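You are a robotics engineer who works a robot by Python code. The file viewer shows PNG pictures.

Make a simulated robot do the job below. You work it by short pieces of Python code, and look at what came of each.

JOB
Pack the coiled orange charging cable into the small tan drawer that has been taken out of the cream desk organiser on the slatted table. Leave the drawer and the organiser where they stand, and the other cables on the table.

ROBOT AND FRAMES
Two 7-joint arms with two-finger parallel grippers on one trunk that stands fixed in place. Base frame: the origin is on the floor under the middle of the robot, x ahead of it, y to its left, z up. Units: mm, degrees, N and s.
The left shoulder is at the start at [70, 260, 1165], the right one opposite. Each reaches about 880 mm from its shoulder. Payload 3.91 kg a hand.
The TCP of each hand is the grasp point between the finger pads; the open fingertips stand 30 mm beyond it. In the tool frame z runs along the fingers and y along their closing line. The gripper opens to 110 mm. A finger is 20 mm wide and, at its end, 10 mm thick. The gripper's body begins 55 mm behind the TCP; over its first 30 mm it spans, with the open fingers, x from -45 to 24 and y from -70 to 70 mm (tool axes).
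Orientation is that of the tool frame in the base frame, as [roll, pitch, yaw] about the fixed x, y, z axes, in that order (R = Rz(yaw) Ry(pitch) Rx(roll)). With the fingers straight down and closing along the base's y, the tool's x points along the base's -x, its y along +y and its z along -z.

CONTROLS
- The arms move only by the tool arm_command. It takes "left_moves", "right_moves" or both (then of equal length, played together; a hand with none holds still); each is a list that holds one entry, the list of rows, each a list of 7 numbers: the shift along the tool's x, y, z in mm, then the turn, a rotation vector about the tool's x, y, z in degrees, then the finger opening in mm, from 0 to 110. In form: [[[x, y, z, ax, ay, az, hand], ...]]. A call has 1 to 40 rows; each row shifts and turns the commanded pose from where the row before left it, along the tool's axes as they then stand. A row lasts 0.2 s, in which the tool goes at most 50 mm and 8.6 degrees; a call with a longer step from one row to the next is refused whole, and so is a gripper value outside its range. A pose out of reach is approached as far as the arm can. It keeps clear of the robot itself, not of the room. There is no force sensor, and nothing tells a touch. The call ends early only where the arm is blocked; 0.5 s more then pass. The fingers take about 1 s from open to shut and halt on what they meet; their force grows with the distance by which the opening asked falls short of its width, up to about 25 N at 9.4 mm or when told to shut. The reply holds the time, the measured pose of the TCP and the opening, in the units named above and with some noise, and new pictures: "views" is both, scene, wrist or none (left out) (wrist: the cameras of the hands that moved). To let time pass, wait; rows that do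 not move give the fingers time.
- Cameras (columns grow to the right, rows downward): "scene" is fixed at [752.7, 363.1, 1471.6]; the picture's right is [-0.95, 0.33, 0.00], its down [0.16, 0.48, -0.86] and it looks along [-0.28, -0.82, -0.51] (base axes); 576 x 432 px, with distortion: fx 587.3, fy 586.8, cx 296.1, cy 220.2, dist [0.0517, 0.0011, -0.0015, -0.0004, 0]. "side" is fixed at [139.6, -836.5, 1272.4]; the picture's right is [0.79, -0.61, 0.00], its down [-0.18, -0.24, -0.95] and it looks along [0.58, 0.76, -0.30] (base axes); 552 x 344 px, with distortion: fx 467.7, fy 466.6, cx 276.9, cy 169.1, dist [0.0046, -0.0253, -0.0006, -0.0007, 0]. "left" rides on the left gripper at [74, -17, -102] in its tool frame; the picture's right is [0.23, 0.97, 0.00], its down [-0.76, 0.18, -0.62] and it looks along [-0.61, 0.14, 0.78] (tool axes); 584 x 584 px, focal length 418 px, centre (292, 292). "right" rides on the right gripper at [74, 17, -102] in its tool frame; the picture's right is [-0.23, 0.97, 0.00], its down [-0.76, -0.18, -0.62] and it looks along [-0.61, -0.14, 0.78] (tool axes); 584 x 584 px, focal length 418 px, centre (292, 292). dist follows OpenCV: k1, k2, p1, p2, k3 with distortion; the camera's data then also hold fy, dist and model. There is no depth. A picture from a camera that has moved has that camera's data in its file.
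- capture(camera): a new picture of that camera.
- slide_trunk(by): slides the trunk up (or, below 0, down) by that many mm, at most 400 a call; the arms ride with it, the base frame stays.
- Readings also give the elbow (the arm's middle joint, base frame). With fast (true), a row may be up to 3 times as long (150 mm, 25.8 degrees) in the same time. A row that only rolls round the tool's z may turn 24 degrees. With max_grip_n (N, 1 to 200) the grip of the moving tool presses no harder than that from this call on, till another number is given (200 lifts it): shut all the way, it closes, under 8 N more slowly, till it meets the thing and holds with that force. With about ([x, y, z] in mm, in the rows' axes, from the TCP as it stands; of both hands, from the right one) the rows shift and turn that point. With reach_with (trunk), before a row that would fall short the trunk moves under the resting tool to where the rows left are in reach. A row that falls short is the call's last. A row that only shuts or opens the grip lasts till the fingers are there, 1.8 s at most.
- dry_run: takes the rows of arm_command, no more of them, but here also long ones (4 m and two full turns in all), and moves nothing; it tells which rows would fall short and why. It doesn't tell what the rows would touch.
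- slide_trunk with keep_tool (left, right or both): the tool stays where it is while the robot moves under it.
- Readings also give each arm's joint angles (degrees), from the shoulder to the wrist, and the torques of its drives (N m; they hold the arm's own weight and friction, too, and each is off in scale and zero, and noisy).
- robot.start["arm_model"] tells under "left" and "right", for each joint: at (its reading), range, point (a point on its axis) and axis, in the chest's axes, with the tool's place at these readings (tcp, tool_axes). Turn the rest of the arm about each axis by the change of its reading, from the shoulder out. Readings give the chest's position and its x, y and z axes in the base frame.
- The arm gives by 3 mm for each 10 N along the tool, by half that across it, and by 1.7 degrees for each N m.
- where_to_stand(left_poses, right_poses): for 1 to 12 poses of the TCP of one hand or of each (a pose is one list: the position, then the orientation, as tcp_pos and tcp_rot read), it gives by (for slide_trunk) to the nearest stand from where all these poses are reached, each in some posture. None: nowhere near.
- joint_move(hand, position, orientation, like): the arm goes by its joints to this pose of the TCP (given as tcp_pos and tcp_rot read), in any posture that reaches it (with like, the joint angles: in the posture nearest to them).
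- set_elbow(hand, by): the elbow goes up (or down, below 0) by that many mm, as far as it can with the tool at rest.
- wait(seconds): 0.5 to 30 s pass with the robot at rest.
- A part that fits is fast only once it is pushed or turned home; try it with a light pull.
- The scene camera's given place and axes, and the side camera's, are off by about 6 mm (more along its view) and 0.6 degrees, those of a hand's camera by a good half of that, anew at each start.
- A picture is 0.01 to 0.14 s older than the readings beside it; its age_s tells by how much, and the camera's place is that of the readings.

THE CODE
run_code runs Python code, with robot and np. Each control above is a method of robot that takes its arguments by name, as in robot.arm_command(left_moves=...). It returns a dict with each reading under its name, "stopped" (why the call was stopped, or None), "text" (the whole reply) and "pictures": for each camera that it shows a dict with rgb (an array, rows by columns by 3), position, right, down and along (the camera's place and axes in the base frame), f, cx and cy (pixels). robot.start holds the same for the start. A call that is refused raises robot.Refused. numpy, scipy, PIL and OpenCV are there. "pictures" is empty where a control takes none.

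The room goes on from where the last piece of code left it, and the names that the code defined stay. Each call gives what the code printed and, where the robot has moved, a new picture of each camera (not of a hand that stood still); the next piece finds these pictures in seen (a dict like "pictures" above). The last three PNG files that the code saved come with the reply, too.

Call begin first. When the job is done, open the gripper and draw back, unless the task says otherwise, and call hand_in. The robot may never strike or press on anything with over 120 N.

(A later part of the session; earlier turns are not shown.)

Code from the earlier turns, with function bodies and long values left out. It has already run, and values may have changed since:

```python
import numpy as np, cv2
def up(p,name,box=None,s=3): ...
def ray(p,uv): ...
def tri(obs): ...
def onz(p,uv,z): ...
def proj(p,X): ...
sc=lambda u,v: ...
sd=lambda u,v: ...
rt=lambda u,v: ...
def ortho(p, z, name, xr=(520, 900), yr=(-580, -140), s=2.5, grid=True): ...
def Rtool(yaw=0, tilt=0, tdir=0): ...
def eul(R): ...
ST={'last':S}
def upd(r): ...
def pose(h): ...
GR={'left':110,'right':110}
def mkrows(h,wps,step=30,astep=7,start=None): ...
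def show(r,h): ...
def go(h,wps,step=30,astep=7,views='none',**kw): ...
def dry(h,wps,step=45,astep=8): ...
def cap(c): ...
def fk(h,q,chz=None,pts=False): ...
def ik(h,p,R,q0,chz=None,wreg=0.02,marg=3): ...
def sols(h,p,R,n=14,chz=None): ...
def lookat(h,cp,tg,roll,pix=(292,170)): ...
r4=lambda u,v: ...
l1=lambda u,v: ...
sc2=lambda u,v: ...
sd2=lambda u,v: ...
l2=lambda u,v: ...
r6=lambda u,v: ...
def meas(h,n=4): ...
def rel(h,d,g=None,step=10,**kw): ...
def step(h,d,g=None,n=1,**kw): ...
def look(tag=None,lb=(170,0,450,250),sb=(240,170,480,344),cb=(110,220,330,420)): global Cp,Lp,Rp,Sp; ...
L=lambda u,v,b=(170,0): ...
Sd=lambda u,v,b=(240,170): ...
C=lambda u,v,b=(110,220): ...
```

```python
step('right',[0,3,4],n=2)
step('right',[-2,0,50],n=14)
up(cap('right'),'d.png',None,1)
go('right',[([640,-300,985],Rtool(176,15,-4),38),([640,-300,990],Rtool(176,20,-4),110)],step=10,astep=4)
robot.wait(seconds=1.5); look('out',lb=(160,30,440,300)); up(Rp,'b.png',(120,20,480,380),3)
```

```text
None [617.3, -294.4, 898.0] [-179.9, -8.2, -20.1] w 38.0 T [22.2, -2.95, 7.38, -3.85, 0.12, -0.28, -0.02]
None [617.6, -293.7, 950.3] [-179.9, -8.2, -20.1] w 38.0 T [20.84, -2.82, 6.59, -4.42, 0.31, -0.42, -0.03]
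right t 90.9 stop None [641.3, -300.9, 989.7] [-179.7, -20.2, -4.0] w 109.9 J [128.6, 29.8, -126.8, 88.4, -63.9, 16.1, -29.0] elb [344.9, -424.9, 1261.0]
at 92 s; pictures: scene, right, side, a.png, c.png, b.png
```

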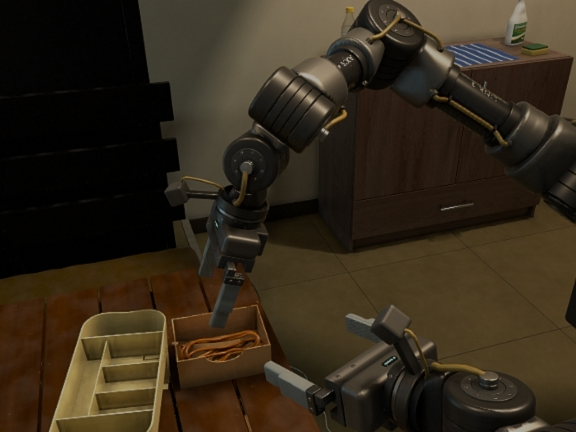

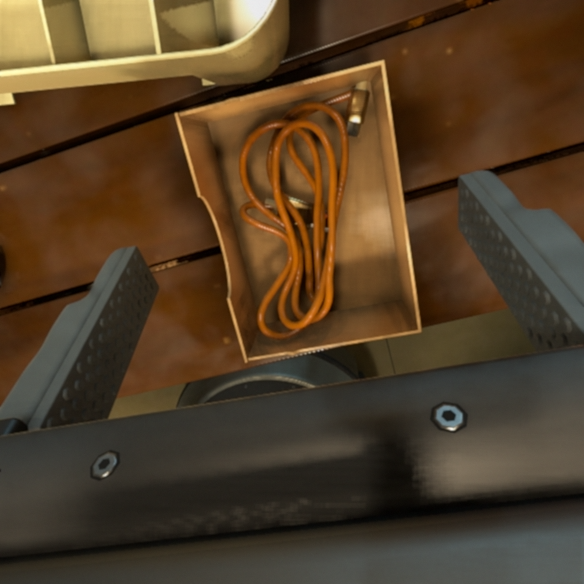

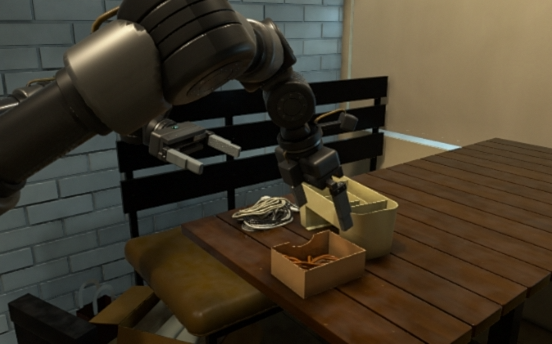

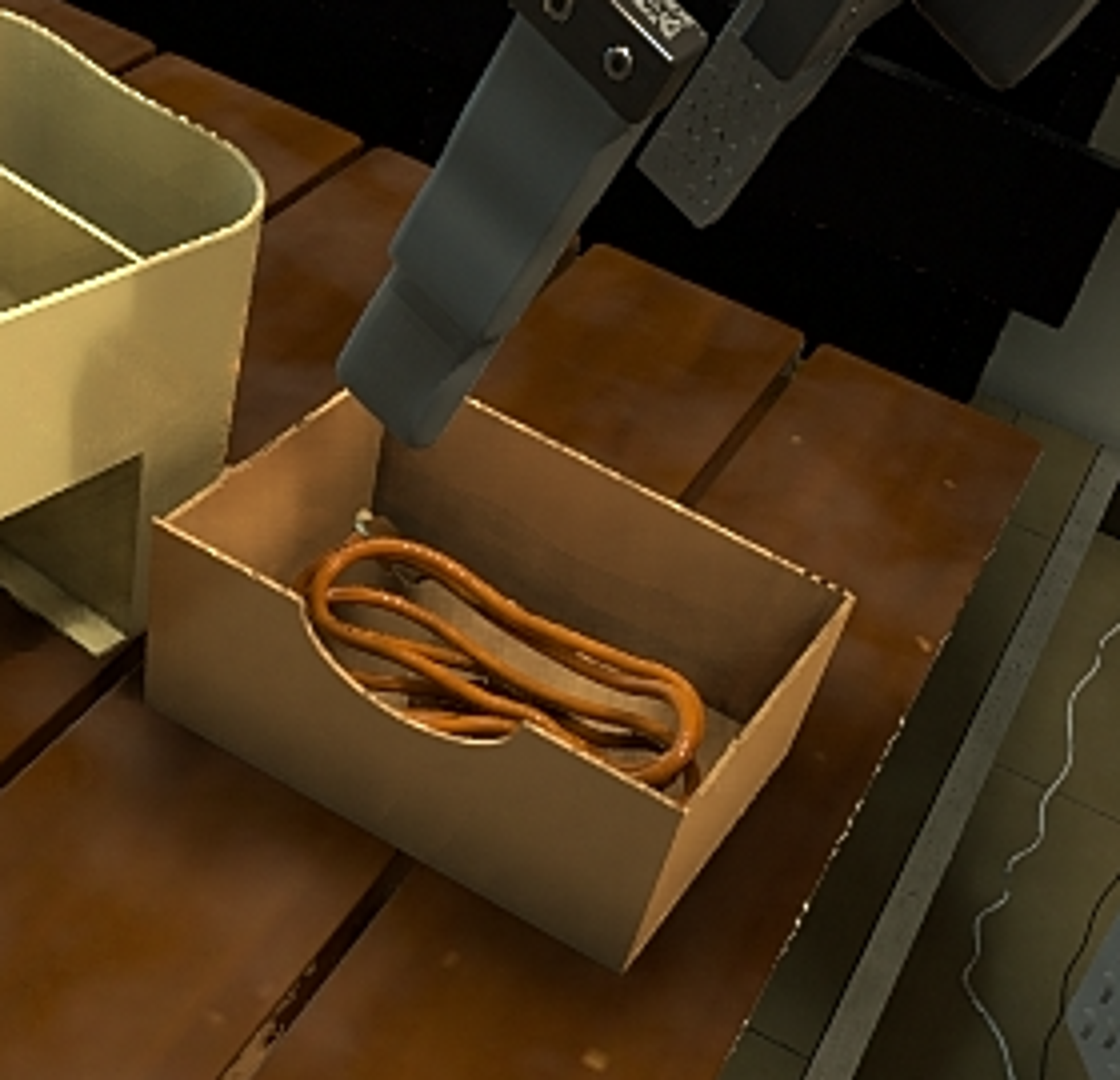

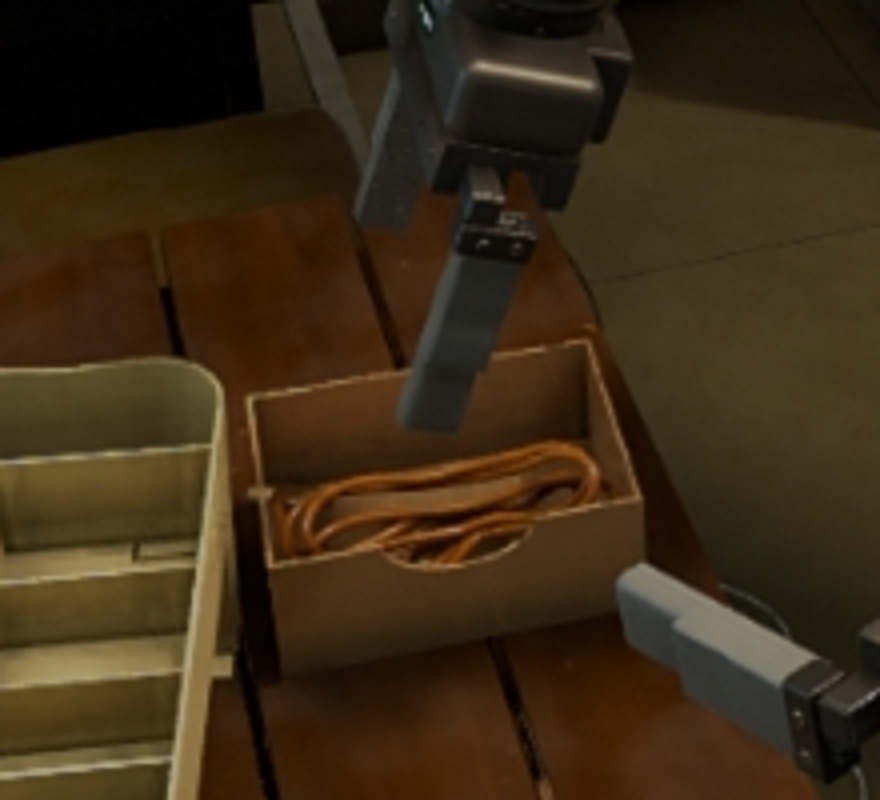

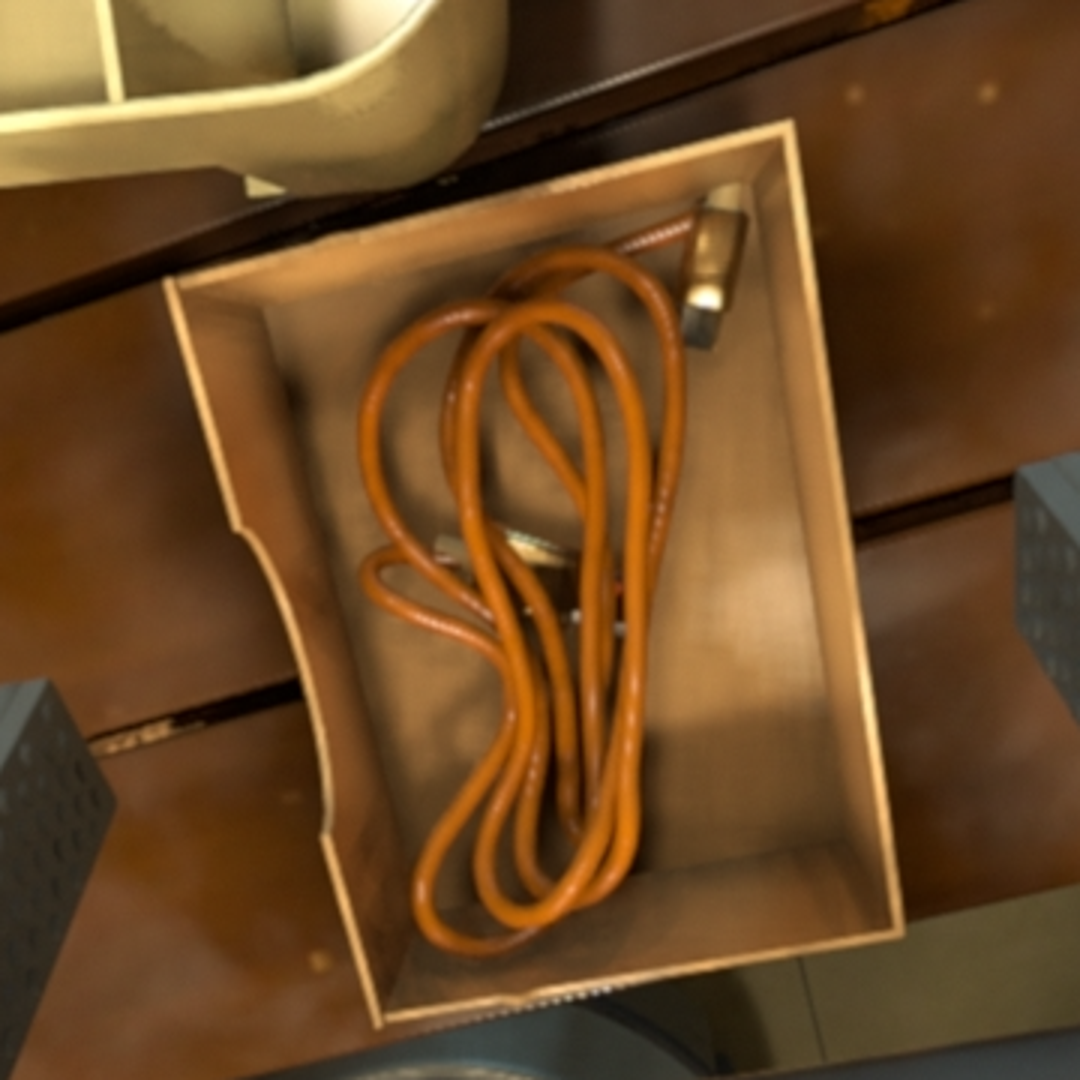

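```python
Rr=lambda u,v:(Rp,(120+u/3-.33,20+v/3-.33)); b=(160,30)
print('top loop near',tri([Rr(535,918),L(690,735,b)]),'top loop far',tri([Rr(545,310),L(335,565,b)]))
print('rim',tri([Rr(898,932),L(853,596,b)]),tri([Rr(169,283),L(156,519,b)]),tri([Rr(378,1022),L(686,810,b)]))
print([onz(*Rr(*uv),902) for uv in [(898,932),(789,125),(169,283),(378,1022)]])
w=[([700,-400,1010],Rtool(176,20,-4)),([720,-420,975],Rtool(165,15,-15))]
d=dry('right',w)
if 'every row' in d['text']:
    go('right',w,step=15,astep=4); robot.wait(seconds=0.5); Rq=cap('right'); u=proj(Rq,[706,-340,860])[0]; print(u)
    up(Rq,'a.png',(int(max(0,u[0]-100)),int(max(0,u[1]-100)),int(u[0]+100),int(u[1]+100)),5)
```

```text
top loop near (array([ 588.4, -279. ,  892.4]), [np.float64(2.2), np.float64(2.2)]) top loop far (array([ 692.1, -309.2,  865.6]), [np.float64(1.8), np.float64(1.8)])
rim (array([ 572.9, -342.6,  899.7]), [np.float64(2.5), np.float64(2.5)]) (array([ 710.3, -254.7,  900.5]), [np.float64(1.4), np.float64(1.4)]) (array([ 578.9, -246.2,  901.9]), [np.float64(2.0), np.float64(2.0)])
[array([ 571.4, -343.4,  902. ]), array([ 701.9, -352.5,  902. ]), array([ 708.8, -255.7,  902. ]), array([ 576.9, -246.7,  902. ])]
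5 every row is in reach
right t 95.3 stop None [719.2, -418.5, 973.9] [179.9, -14.7, -15.0] w 109.9 J [114.7, 19.3, -136.8, 37.2, -71.2, 36.3, -55.4] elb [409.3, -365.7, 1195.3]
[199.51785976 279.95139677]
at 96 s; pictures: scene, right, side, a.png
```

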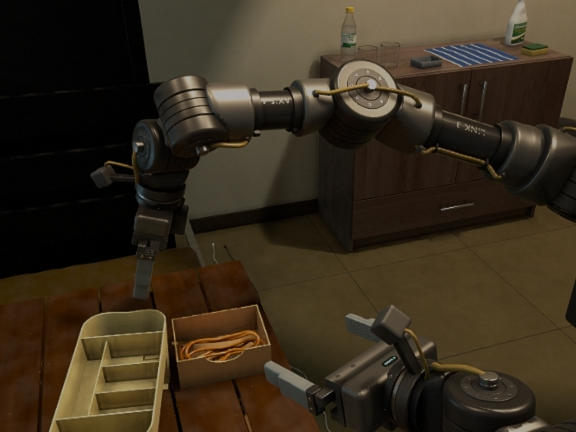

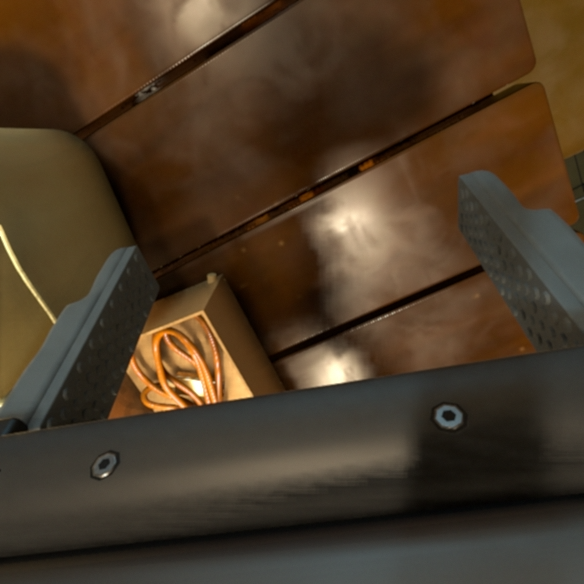

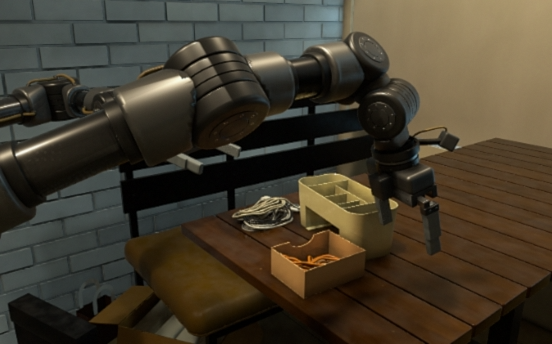

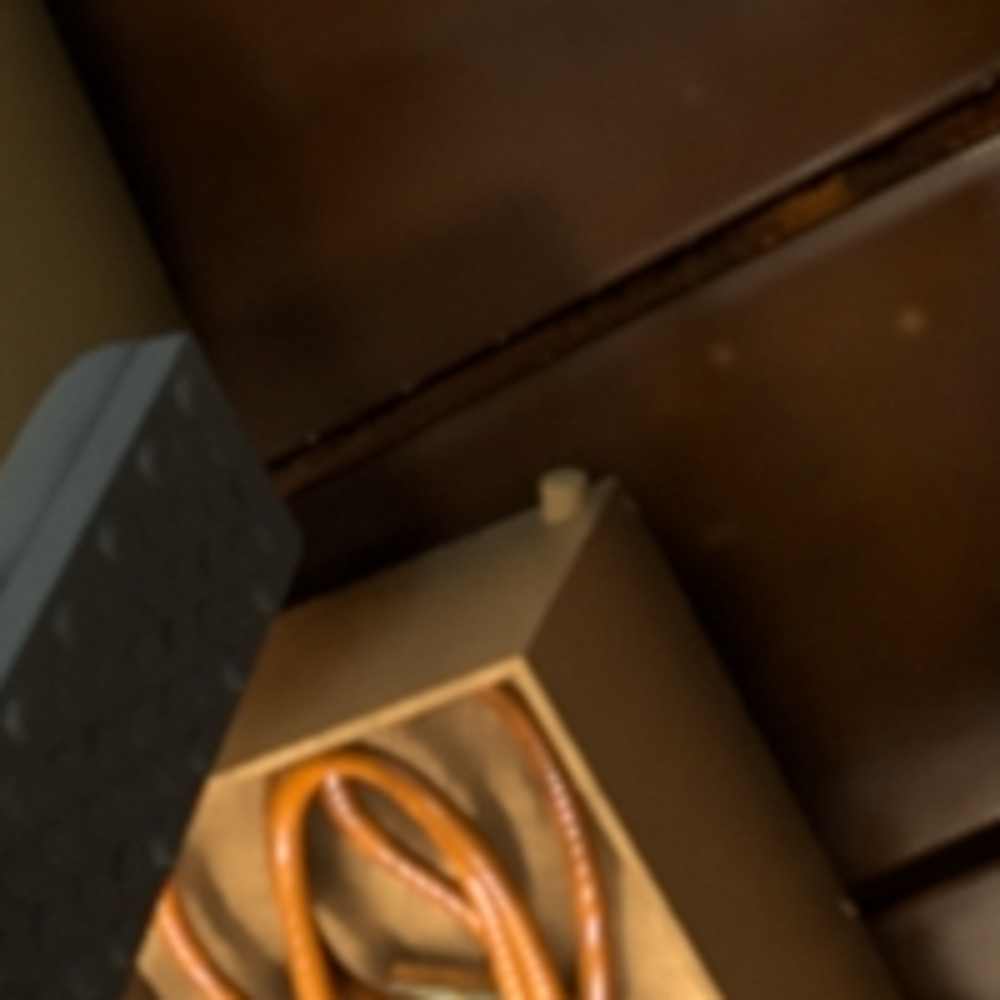

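```python
for n,uv in dict(sleeve=(730,190),rear=(722,212),front=(703,308),tip=(697,346),loop=(684,370),loop2=(660,295),kink=(690,228)).items(): print(n,onz(*Rr(*uv),858))
print('tri plug tip',tri([Rr(697,340),L(412,575,b)]))
ortho(Rp,858,'a.png',(560,730),(-380,-230),6)
Rn=Rtool(176,4,-4)
w=[([690,-400,985],Rtool(176,10,-4),60),([676,-377,960],Rn,60)]
d=dry('right',w+[([676,-377,888],Rn),([660,-376,888],Rn)])
```

```text
sleeve [ 700.8 -347.   858. ]
rear [ 697.7 -344.8  858. ]
front [ 682.9 -337.7  858. ]
tip [ 676.8 -335.1  858. ]
loop [ 673.4 -331.8  858. ]
loop2 [ 687.4 -330.7  858. ]
kink [ 696.8 -338.7  858. ]
tri plug tip (array([ 680.5, -334.6,  853.2]), [np.float64(2.8), np.float64(2.8)])
6 every row is in reach
at 96 s; pictures: scene, side, a.png
```

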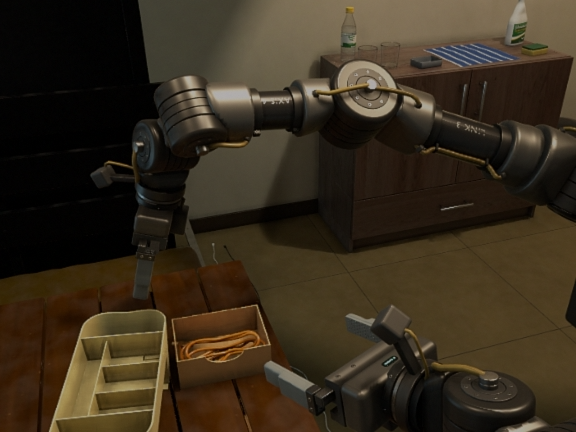

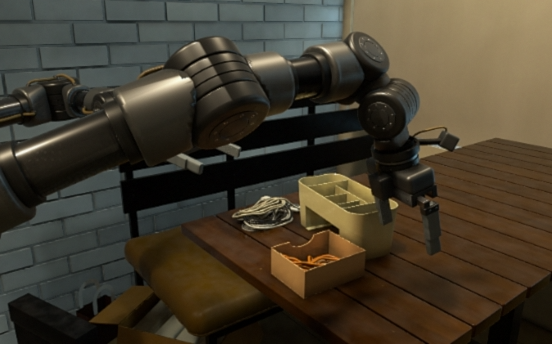

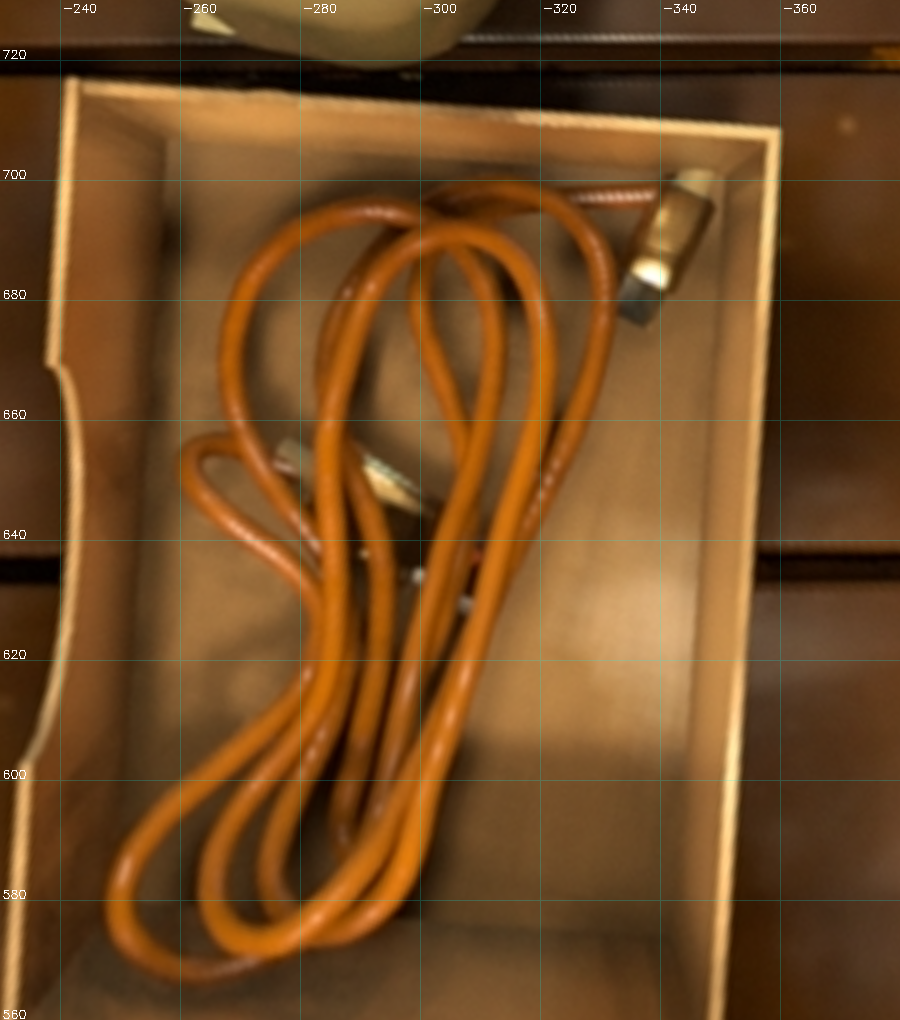

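```python
go('right',[([695,-400,985],Rtool(176,10,-4),110)],step=15,astep=4)
step('right',[0,0,0],g=60,max_grip_n=200)
go('right',[([683,-374.5,960],Rn),([683,-374.5,940],Rn)],step=8,astep=3)
look('n1',lb=(160,30,440,300)); up(Rp,'b.png',(80,80,400,400),3)
```

```text
right t 96.8 stop None [693.6, -401.4, 985.4] [179.6, -10.6, -4.2] w 109.9 J [118.7, 20.9, -136.7, 45.1, -73.4, 38.8, -63.2] elb [397.9, -373.8, 1216.2]
None [694.8, -401.4, 984.6] [179.6, -10.1, -4.1] w 60.5 T [24.53, -3.19, 3.84, -5.28, 0.46, -0.32, -0.05]
right t 99.8 stop None [684.3, -373.4, 939.0] [-180.0, -4.0, -3.9] w 60.5 J [114.1, 17.9, -137.4, 44.1, -74.8, 42.2, -62.4] elb [415.0, -356.6, 1194.0]
at 100 s; pictures: scene, right, side, a.png, c.png, b.png
```

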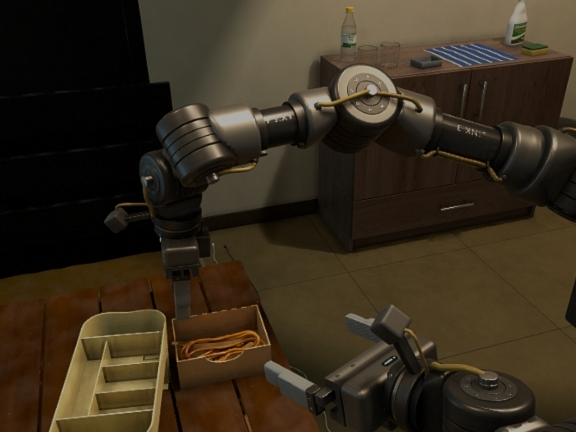

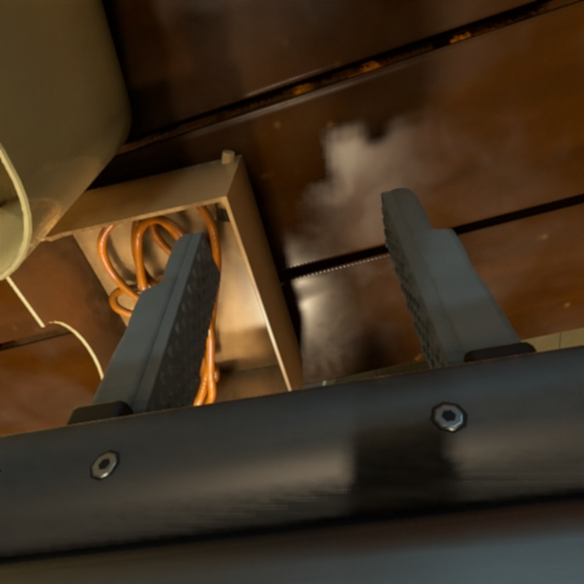

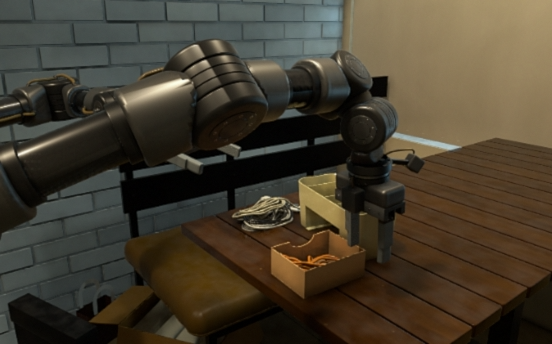

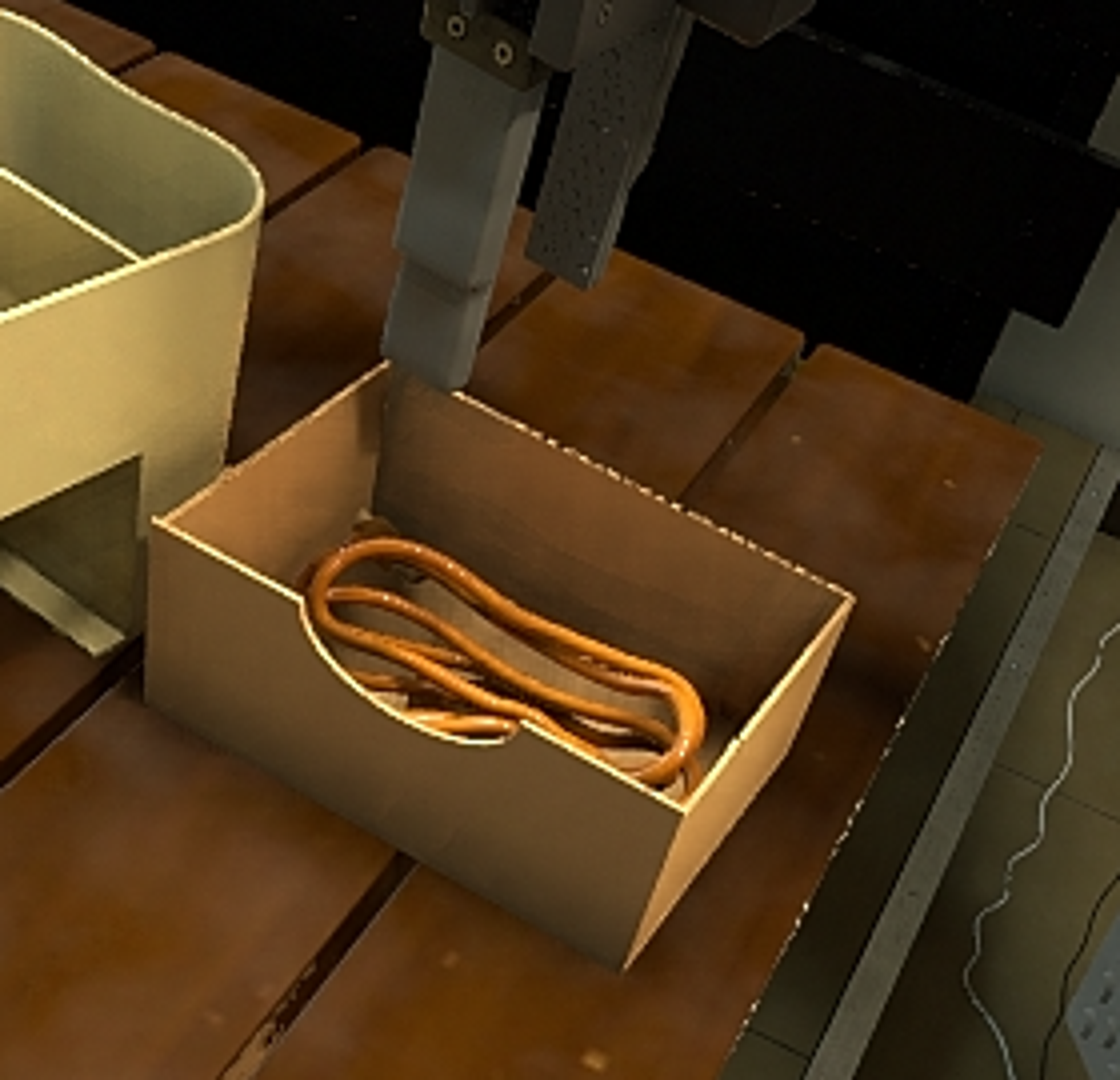

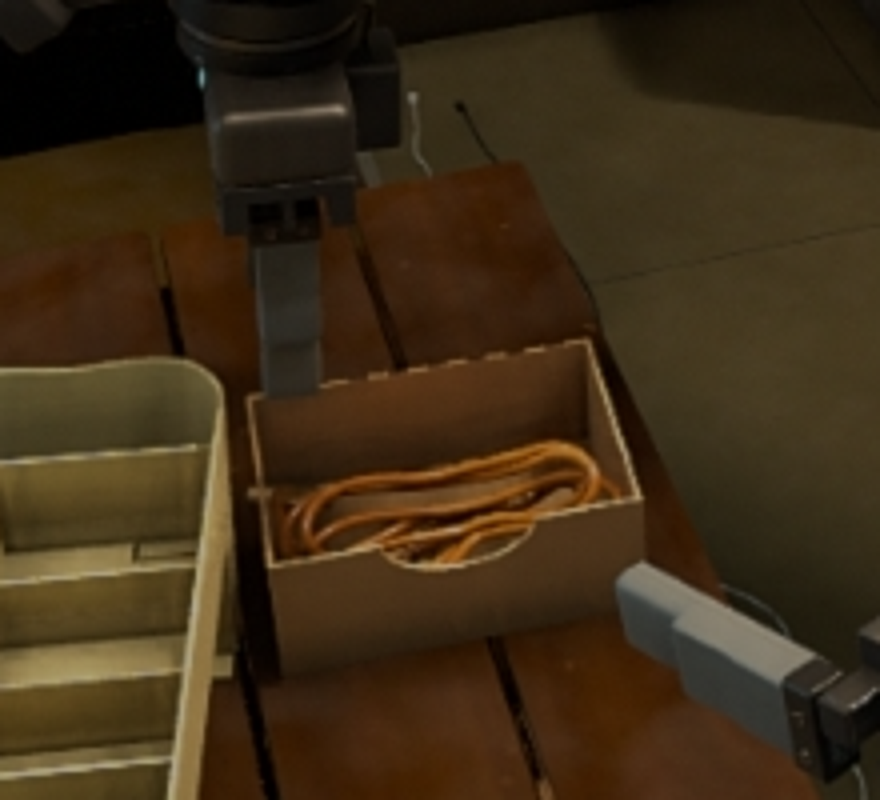

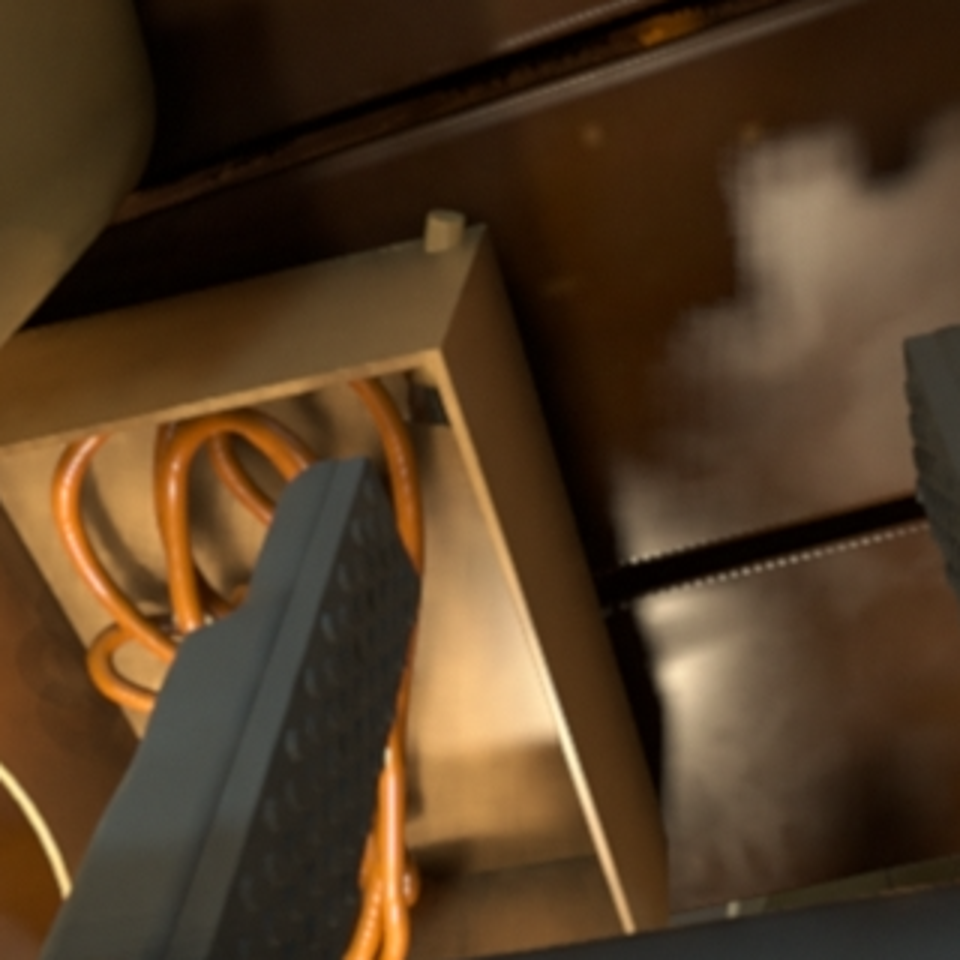

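```python
print('corner',onz(Rp,(80+438/3,80+353/3),902))
step('right',[0,-2.5,-12],n=3)
r=step('right',[0,0,-29],n=9)
T0=r['right_joint torques'][0]
for i in range(9):
    r=step('right',[0,0,-1.3])
    if r['right_joint torques'][0]<T0-1.7: break
look('n2',lb=(160,30,440,300)); up(Rp,'b.png',(80,40,400,360),3)
```

```text
corner [ 700.8 -353.4  902. ]
None [683.6, -375.6, 929.5] [-180.0, -4.0, -3.9] w 60.5 T [24.39, -2.33, 4.61, -4.73, 0.29, -0.29, -0.01]
None [683.2, -376.0, 899.3] [-180.0, -4.0, -3.9] w 60.5 T [24.97, -2.25, 4.88, -5.11, 0.32, -0.29, 0.0]
None [682.5, -375.6, 898.7] [-180.0, -4.0, -3.9] w 60.5 T [24.48, -2.22, 4.71, -4.58, 0.3, -0.27, -0.02]
None [682.4, -375.6, 897.2] [-180.0, -4.0, -3.9] w 60.5 T [24.44, -2.74, 4.5, -5.04, 0.28, -0.26, -0.04]
None [683.4, -376.4, 896.6] [-180.0, -4.0, -4.0] w 60.5 T [24.5, -2.27, 4.83, -4.4, 0.36, -0.22, -0.01]
None [683.0, -376.4, 894.2] [-180.0, -4.0, -3.9] w 60.5 T [24.66, -2.76, 4.53, -5.14, 0.32, -0.25, -0.05]
None [681.9, -376.4, 893.0] [-179.9, -4.1, -3.7] w 60.5 T [24.49, -2.73, 4.23, -5.12, 0.16, -0.15, -0.08]
None [683.0, -374.6, 891.5] [-179.9, -3.9, -3.8] w 60.5 T [25.16, -2.46, 4.76, -4.79, 0.18, -0.24, -0.02]
None [681.7, -376.3, 891.8] [-179.9, -3.9, -3.8] w 60.5 T [24.63, -3.21, 4.42, -4.96, 0.33, -0.13, -0.08]
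None [682.4, -375.6, 889.8] [-179.9, -3.9, -3.8] w 60.5 T [24.32, -3.06, 4.42, -4.97, 0.35, -0.14, -0.08]
None [682.4, -376.6, 887.6] [-179.9, -4.1, -3.8] w 60.5 T [23.69, -1.94, 5.11, -4.59, 0.27, -0.29, 0.0]
at 108 s; pictures: scene, right, side, a.png, c.png, b.png
```

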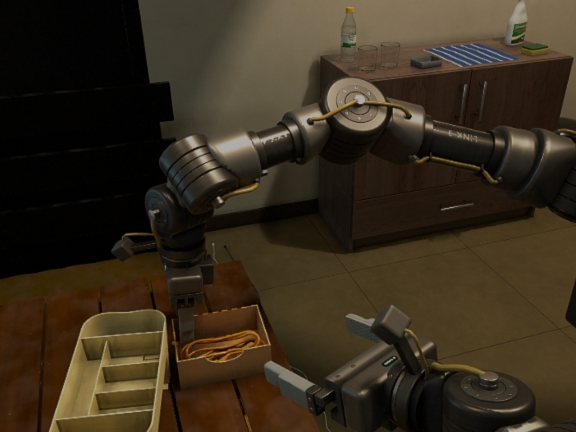

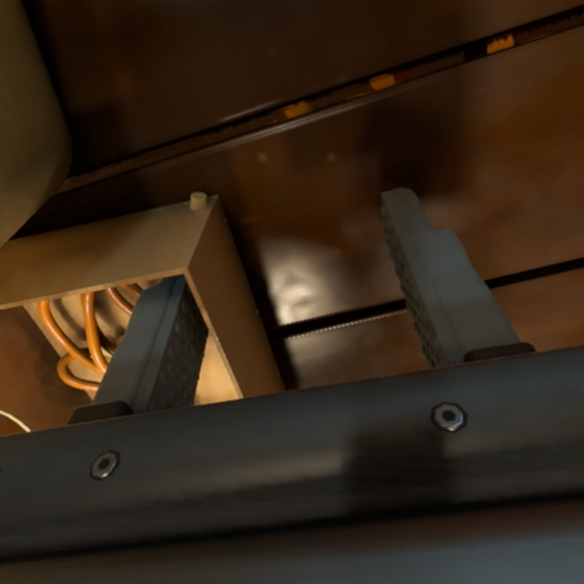

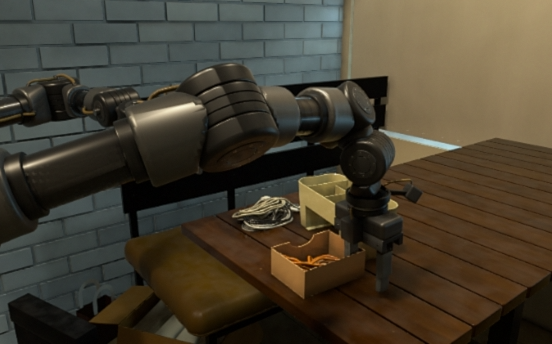

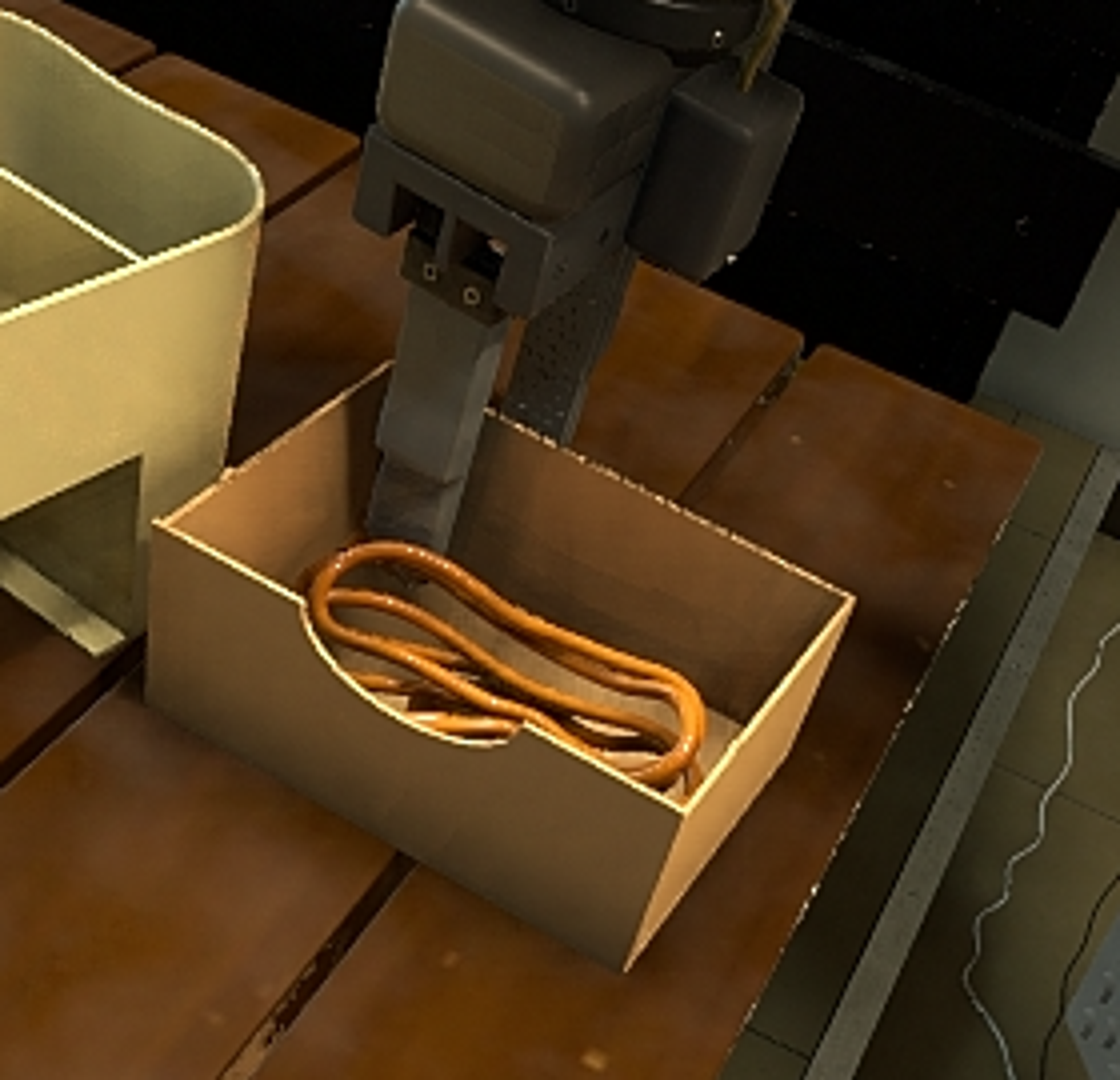

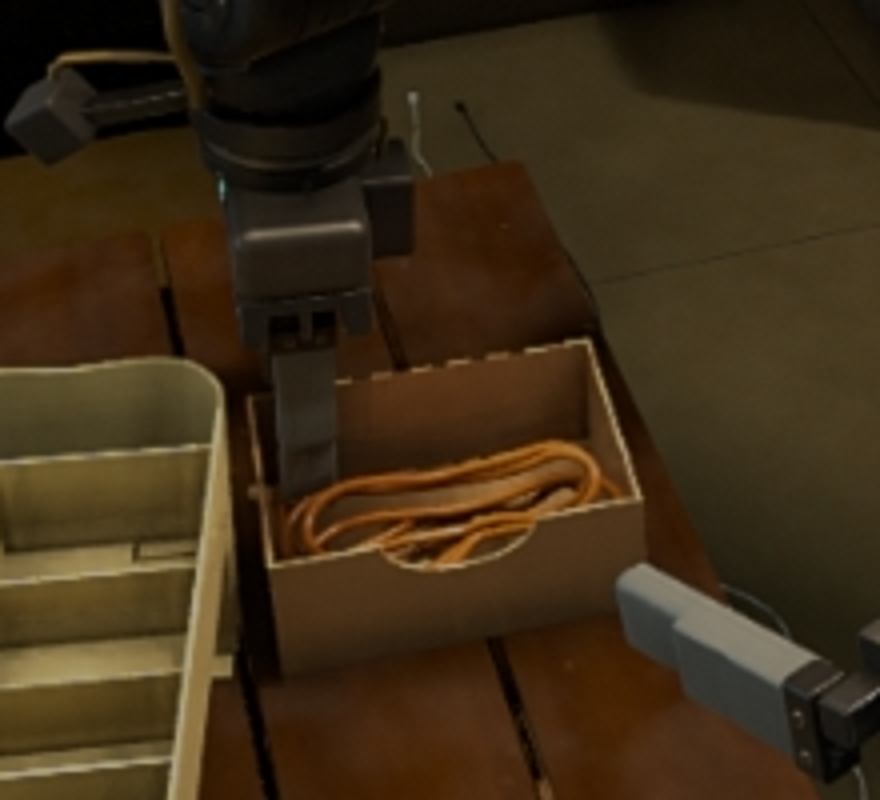

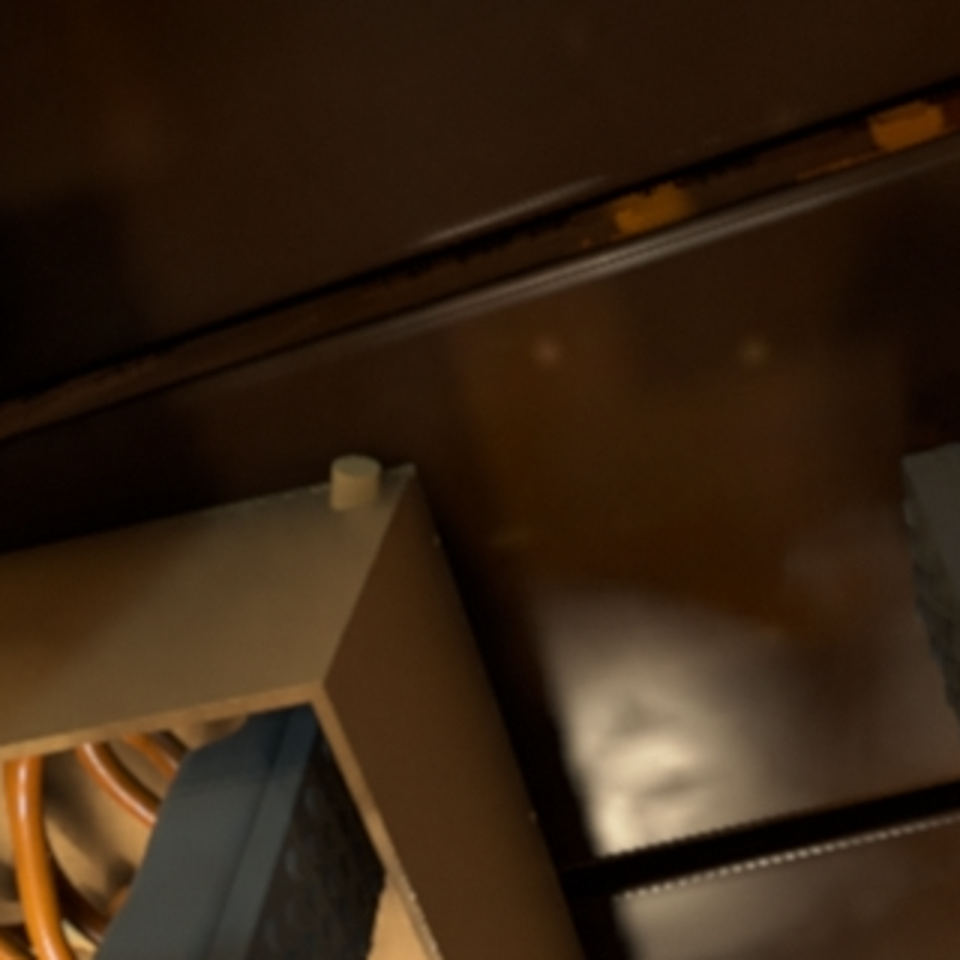

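```python
step('right',[0,0,-0.6])
step('right',[-6,0.6,0],n=4)
look('n3',lb=(160,30,440,300)); up(Rp,'b.png',(80,40,400,360),3)
```

```text
None [681.8, -374.8, 888.1] [-179.8, -4.1, -3.8] w 60.2 T [22.86, -3.35, 4.44, -4.39, 0.25, -0.07, -0.02]
None [676.7, -373.6, 887.6] [-179.7, -4.0, -4.0] w 60.5 T [22.85, -2.29, 4.76, -3.78, -0.02, -0.29, -0.04]
at 109 s; pictures: scene, right, side, a.png, c.png, b.png
```

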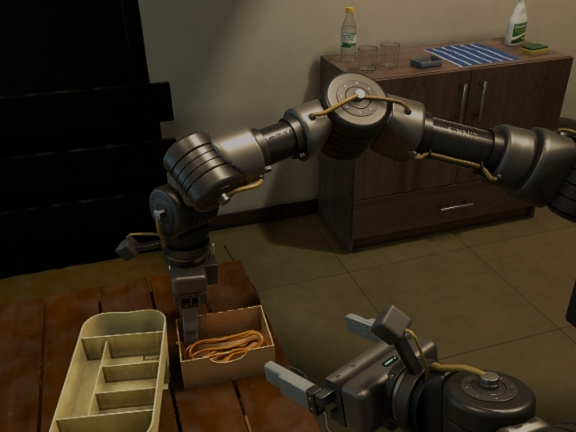

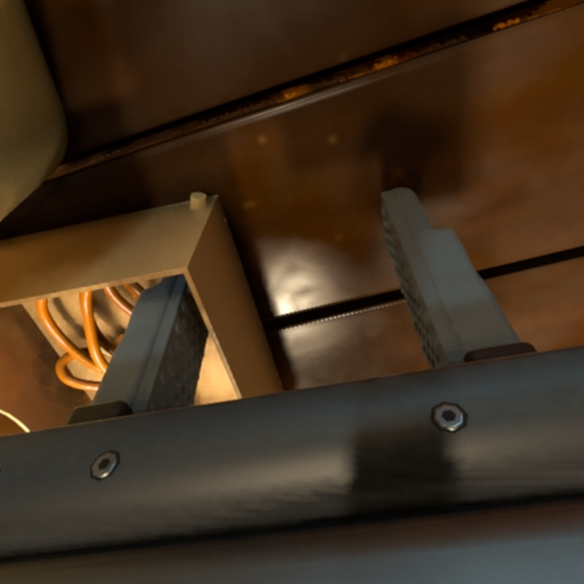

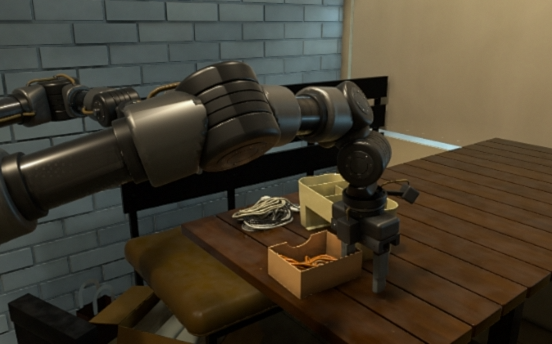

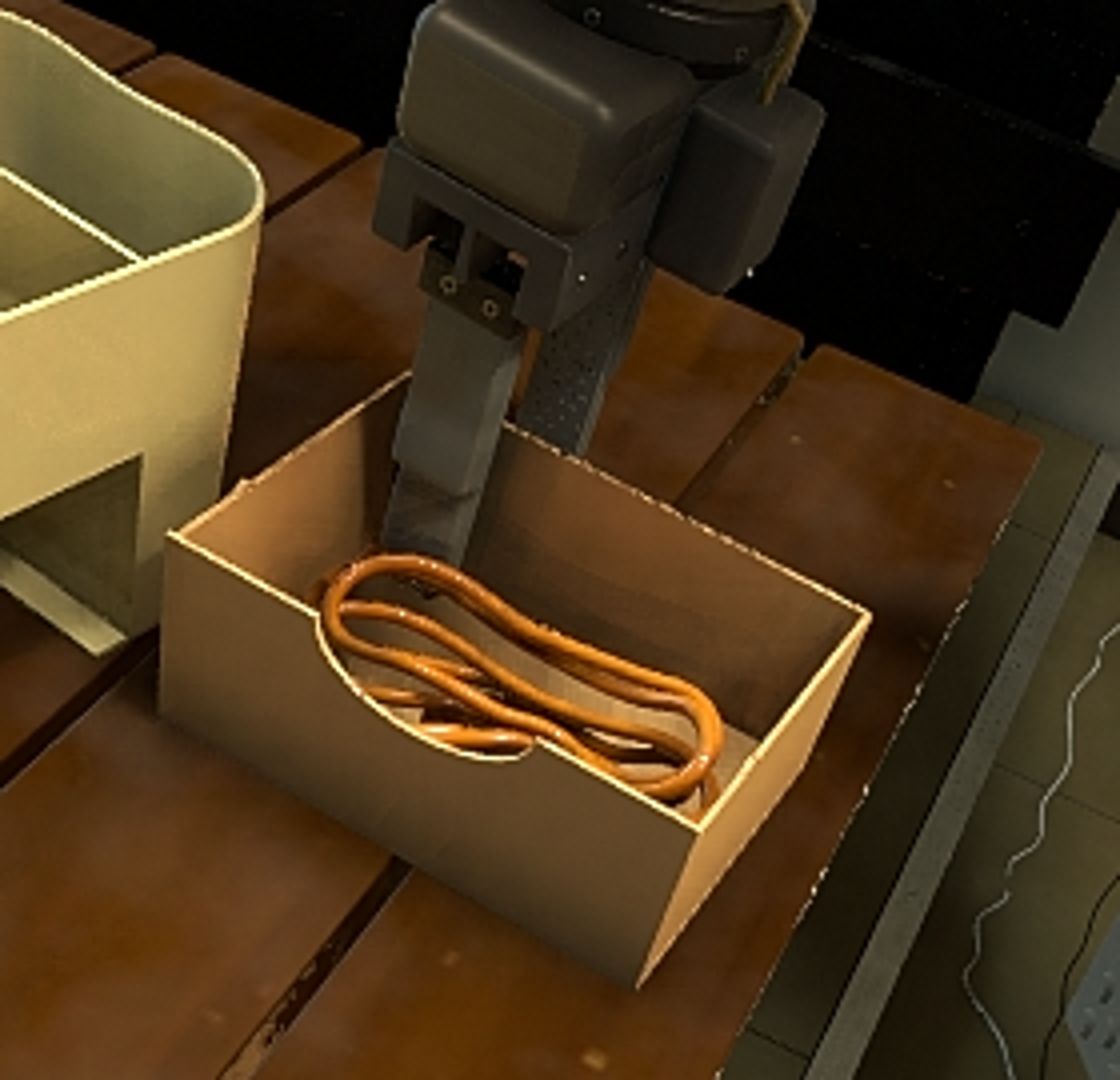

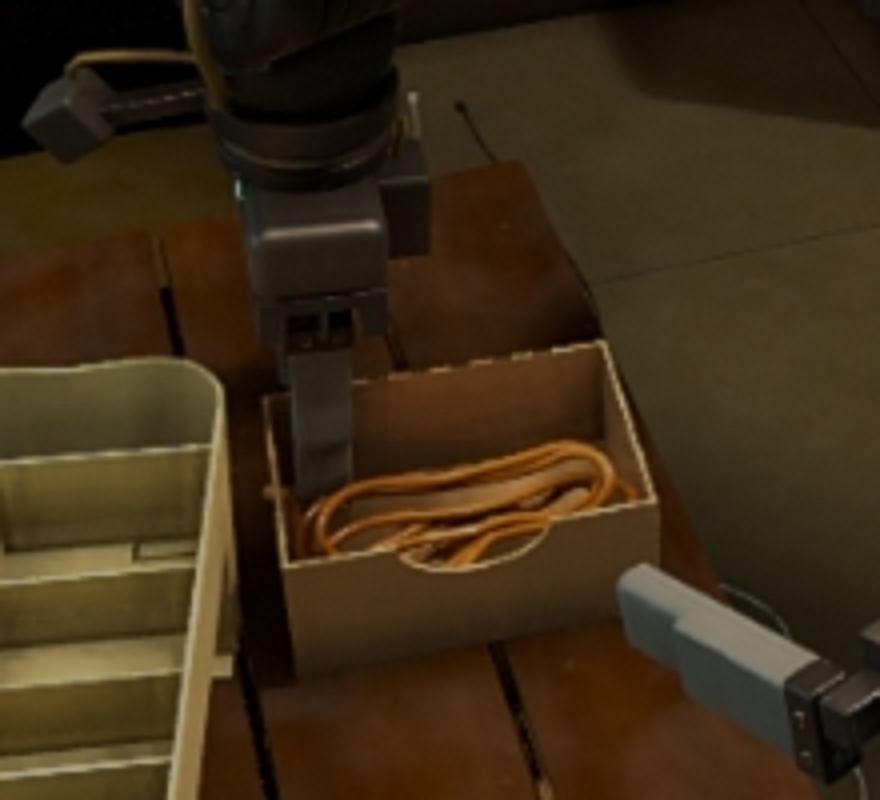

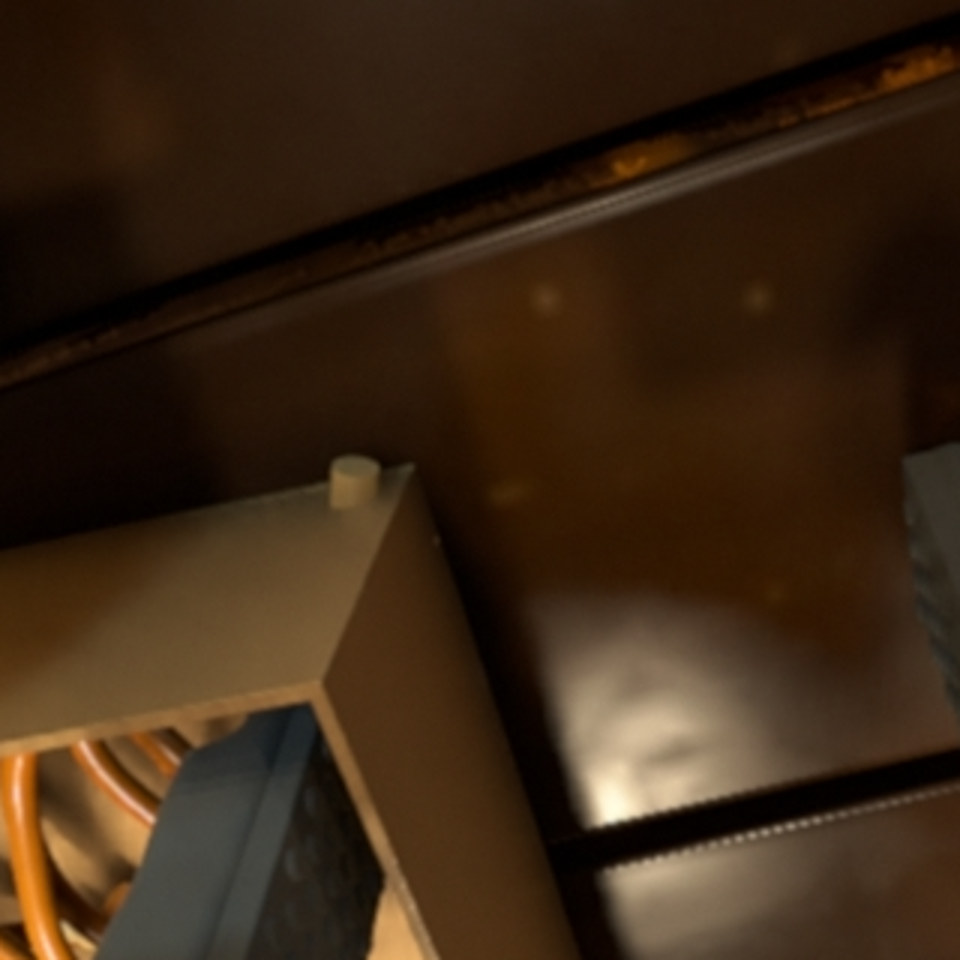

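```python
Rb=Rtool(155,55,-25)
tip=np.array([548,-328,868.]); pb=tip-Rb.apply([0,0,30]); print(pb,Rb.as_matrix().round(2))
for sx in (-10,10):
    for sy in (-10,10): print((pb+Rb.apply([sx,sy,30])).round(1))
qL=np.array(ST['last']['left_joint angles']); q,e=ik('left',pb,Rb,qL); print(q.round(0),e); print(fk('left',q,None,True)[2].round(0))
print(fk('right',np.array(ST['last']['right_joint angles']),None,True)[2].round(0))
wL=[([490,-110,1010],Rtool(125,68,-55),0),(pb+[-50,40,40],Rb,0),(pb+[-20,0,0],Rb,0)]
d=dry('left',wL+[(pb+[12,0,0],Rb)])
```

```text
[ 525.7278837  -317.61434161  885.20729309] [[ 0.52 -0.42  0.74]
 [-0.24 -0.91 -0.35]
 [ 0.82 -0.   -0.57]]
[ 547.  -316.5  859.8]
[ 538.6 -334.6  859.8]
[ 557.4 -321.4  876.2]
[ 549.  -339.5  876.2]
[ 65. -20. -76.  79. -24. -69. -90.] 39.82054728834213
[[  70.  188. 1065.]
 [  70.  260. 1065.]
 [ 166.  222. 1019.]
 [ 386.  103.  925.]
 [ 405. -125.  975.]
 [ 387. -200.  968.]
 [ 428. -227.  942.]]
[[  70. -188. 1065.]
 [  70. -260. 1065.]
 [ 167. -305. 1102.]
 [ 411. -387. 1172.]
 [ 638. -338. 1142.]
 [ 663. -374. 1078.]
 [ 667. -374. 1024.]]
10 left hand would fall short: row 7, 8, 9 (row 7: joint 2, 5 at its end (1 is at the shoulder); short by 36.0 mm and 6.0 degrees; no clear posture reaches the last pose from here; it does with the tool turned by [-10.0, -7.0, -9.0] degrees about the base axes; with reach_with the robot looks for a place from which the rows are in reach)
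at 109 s; pictures: scene, side
```

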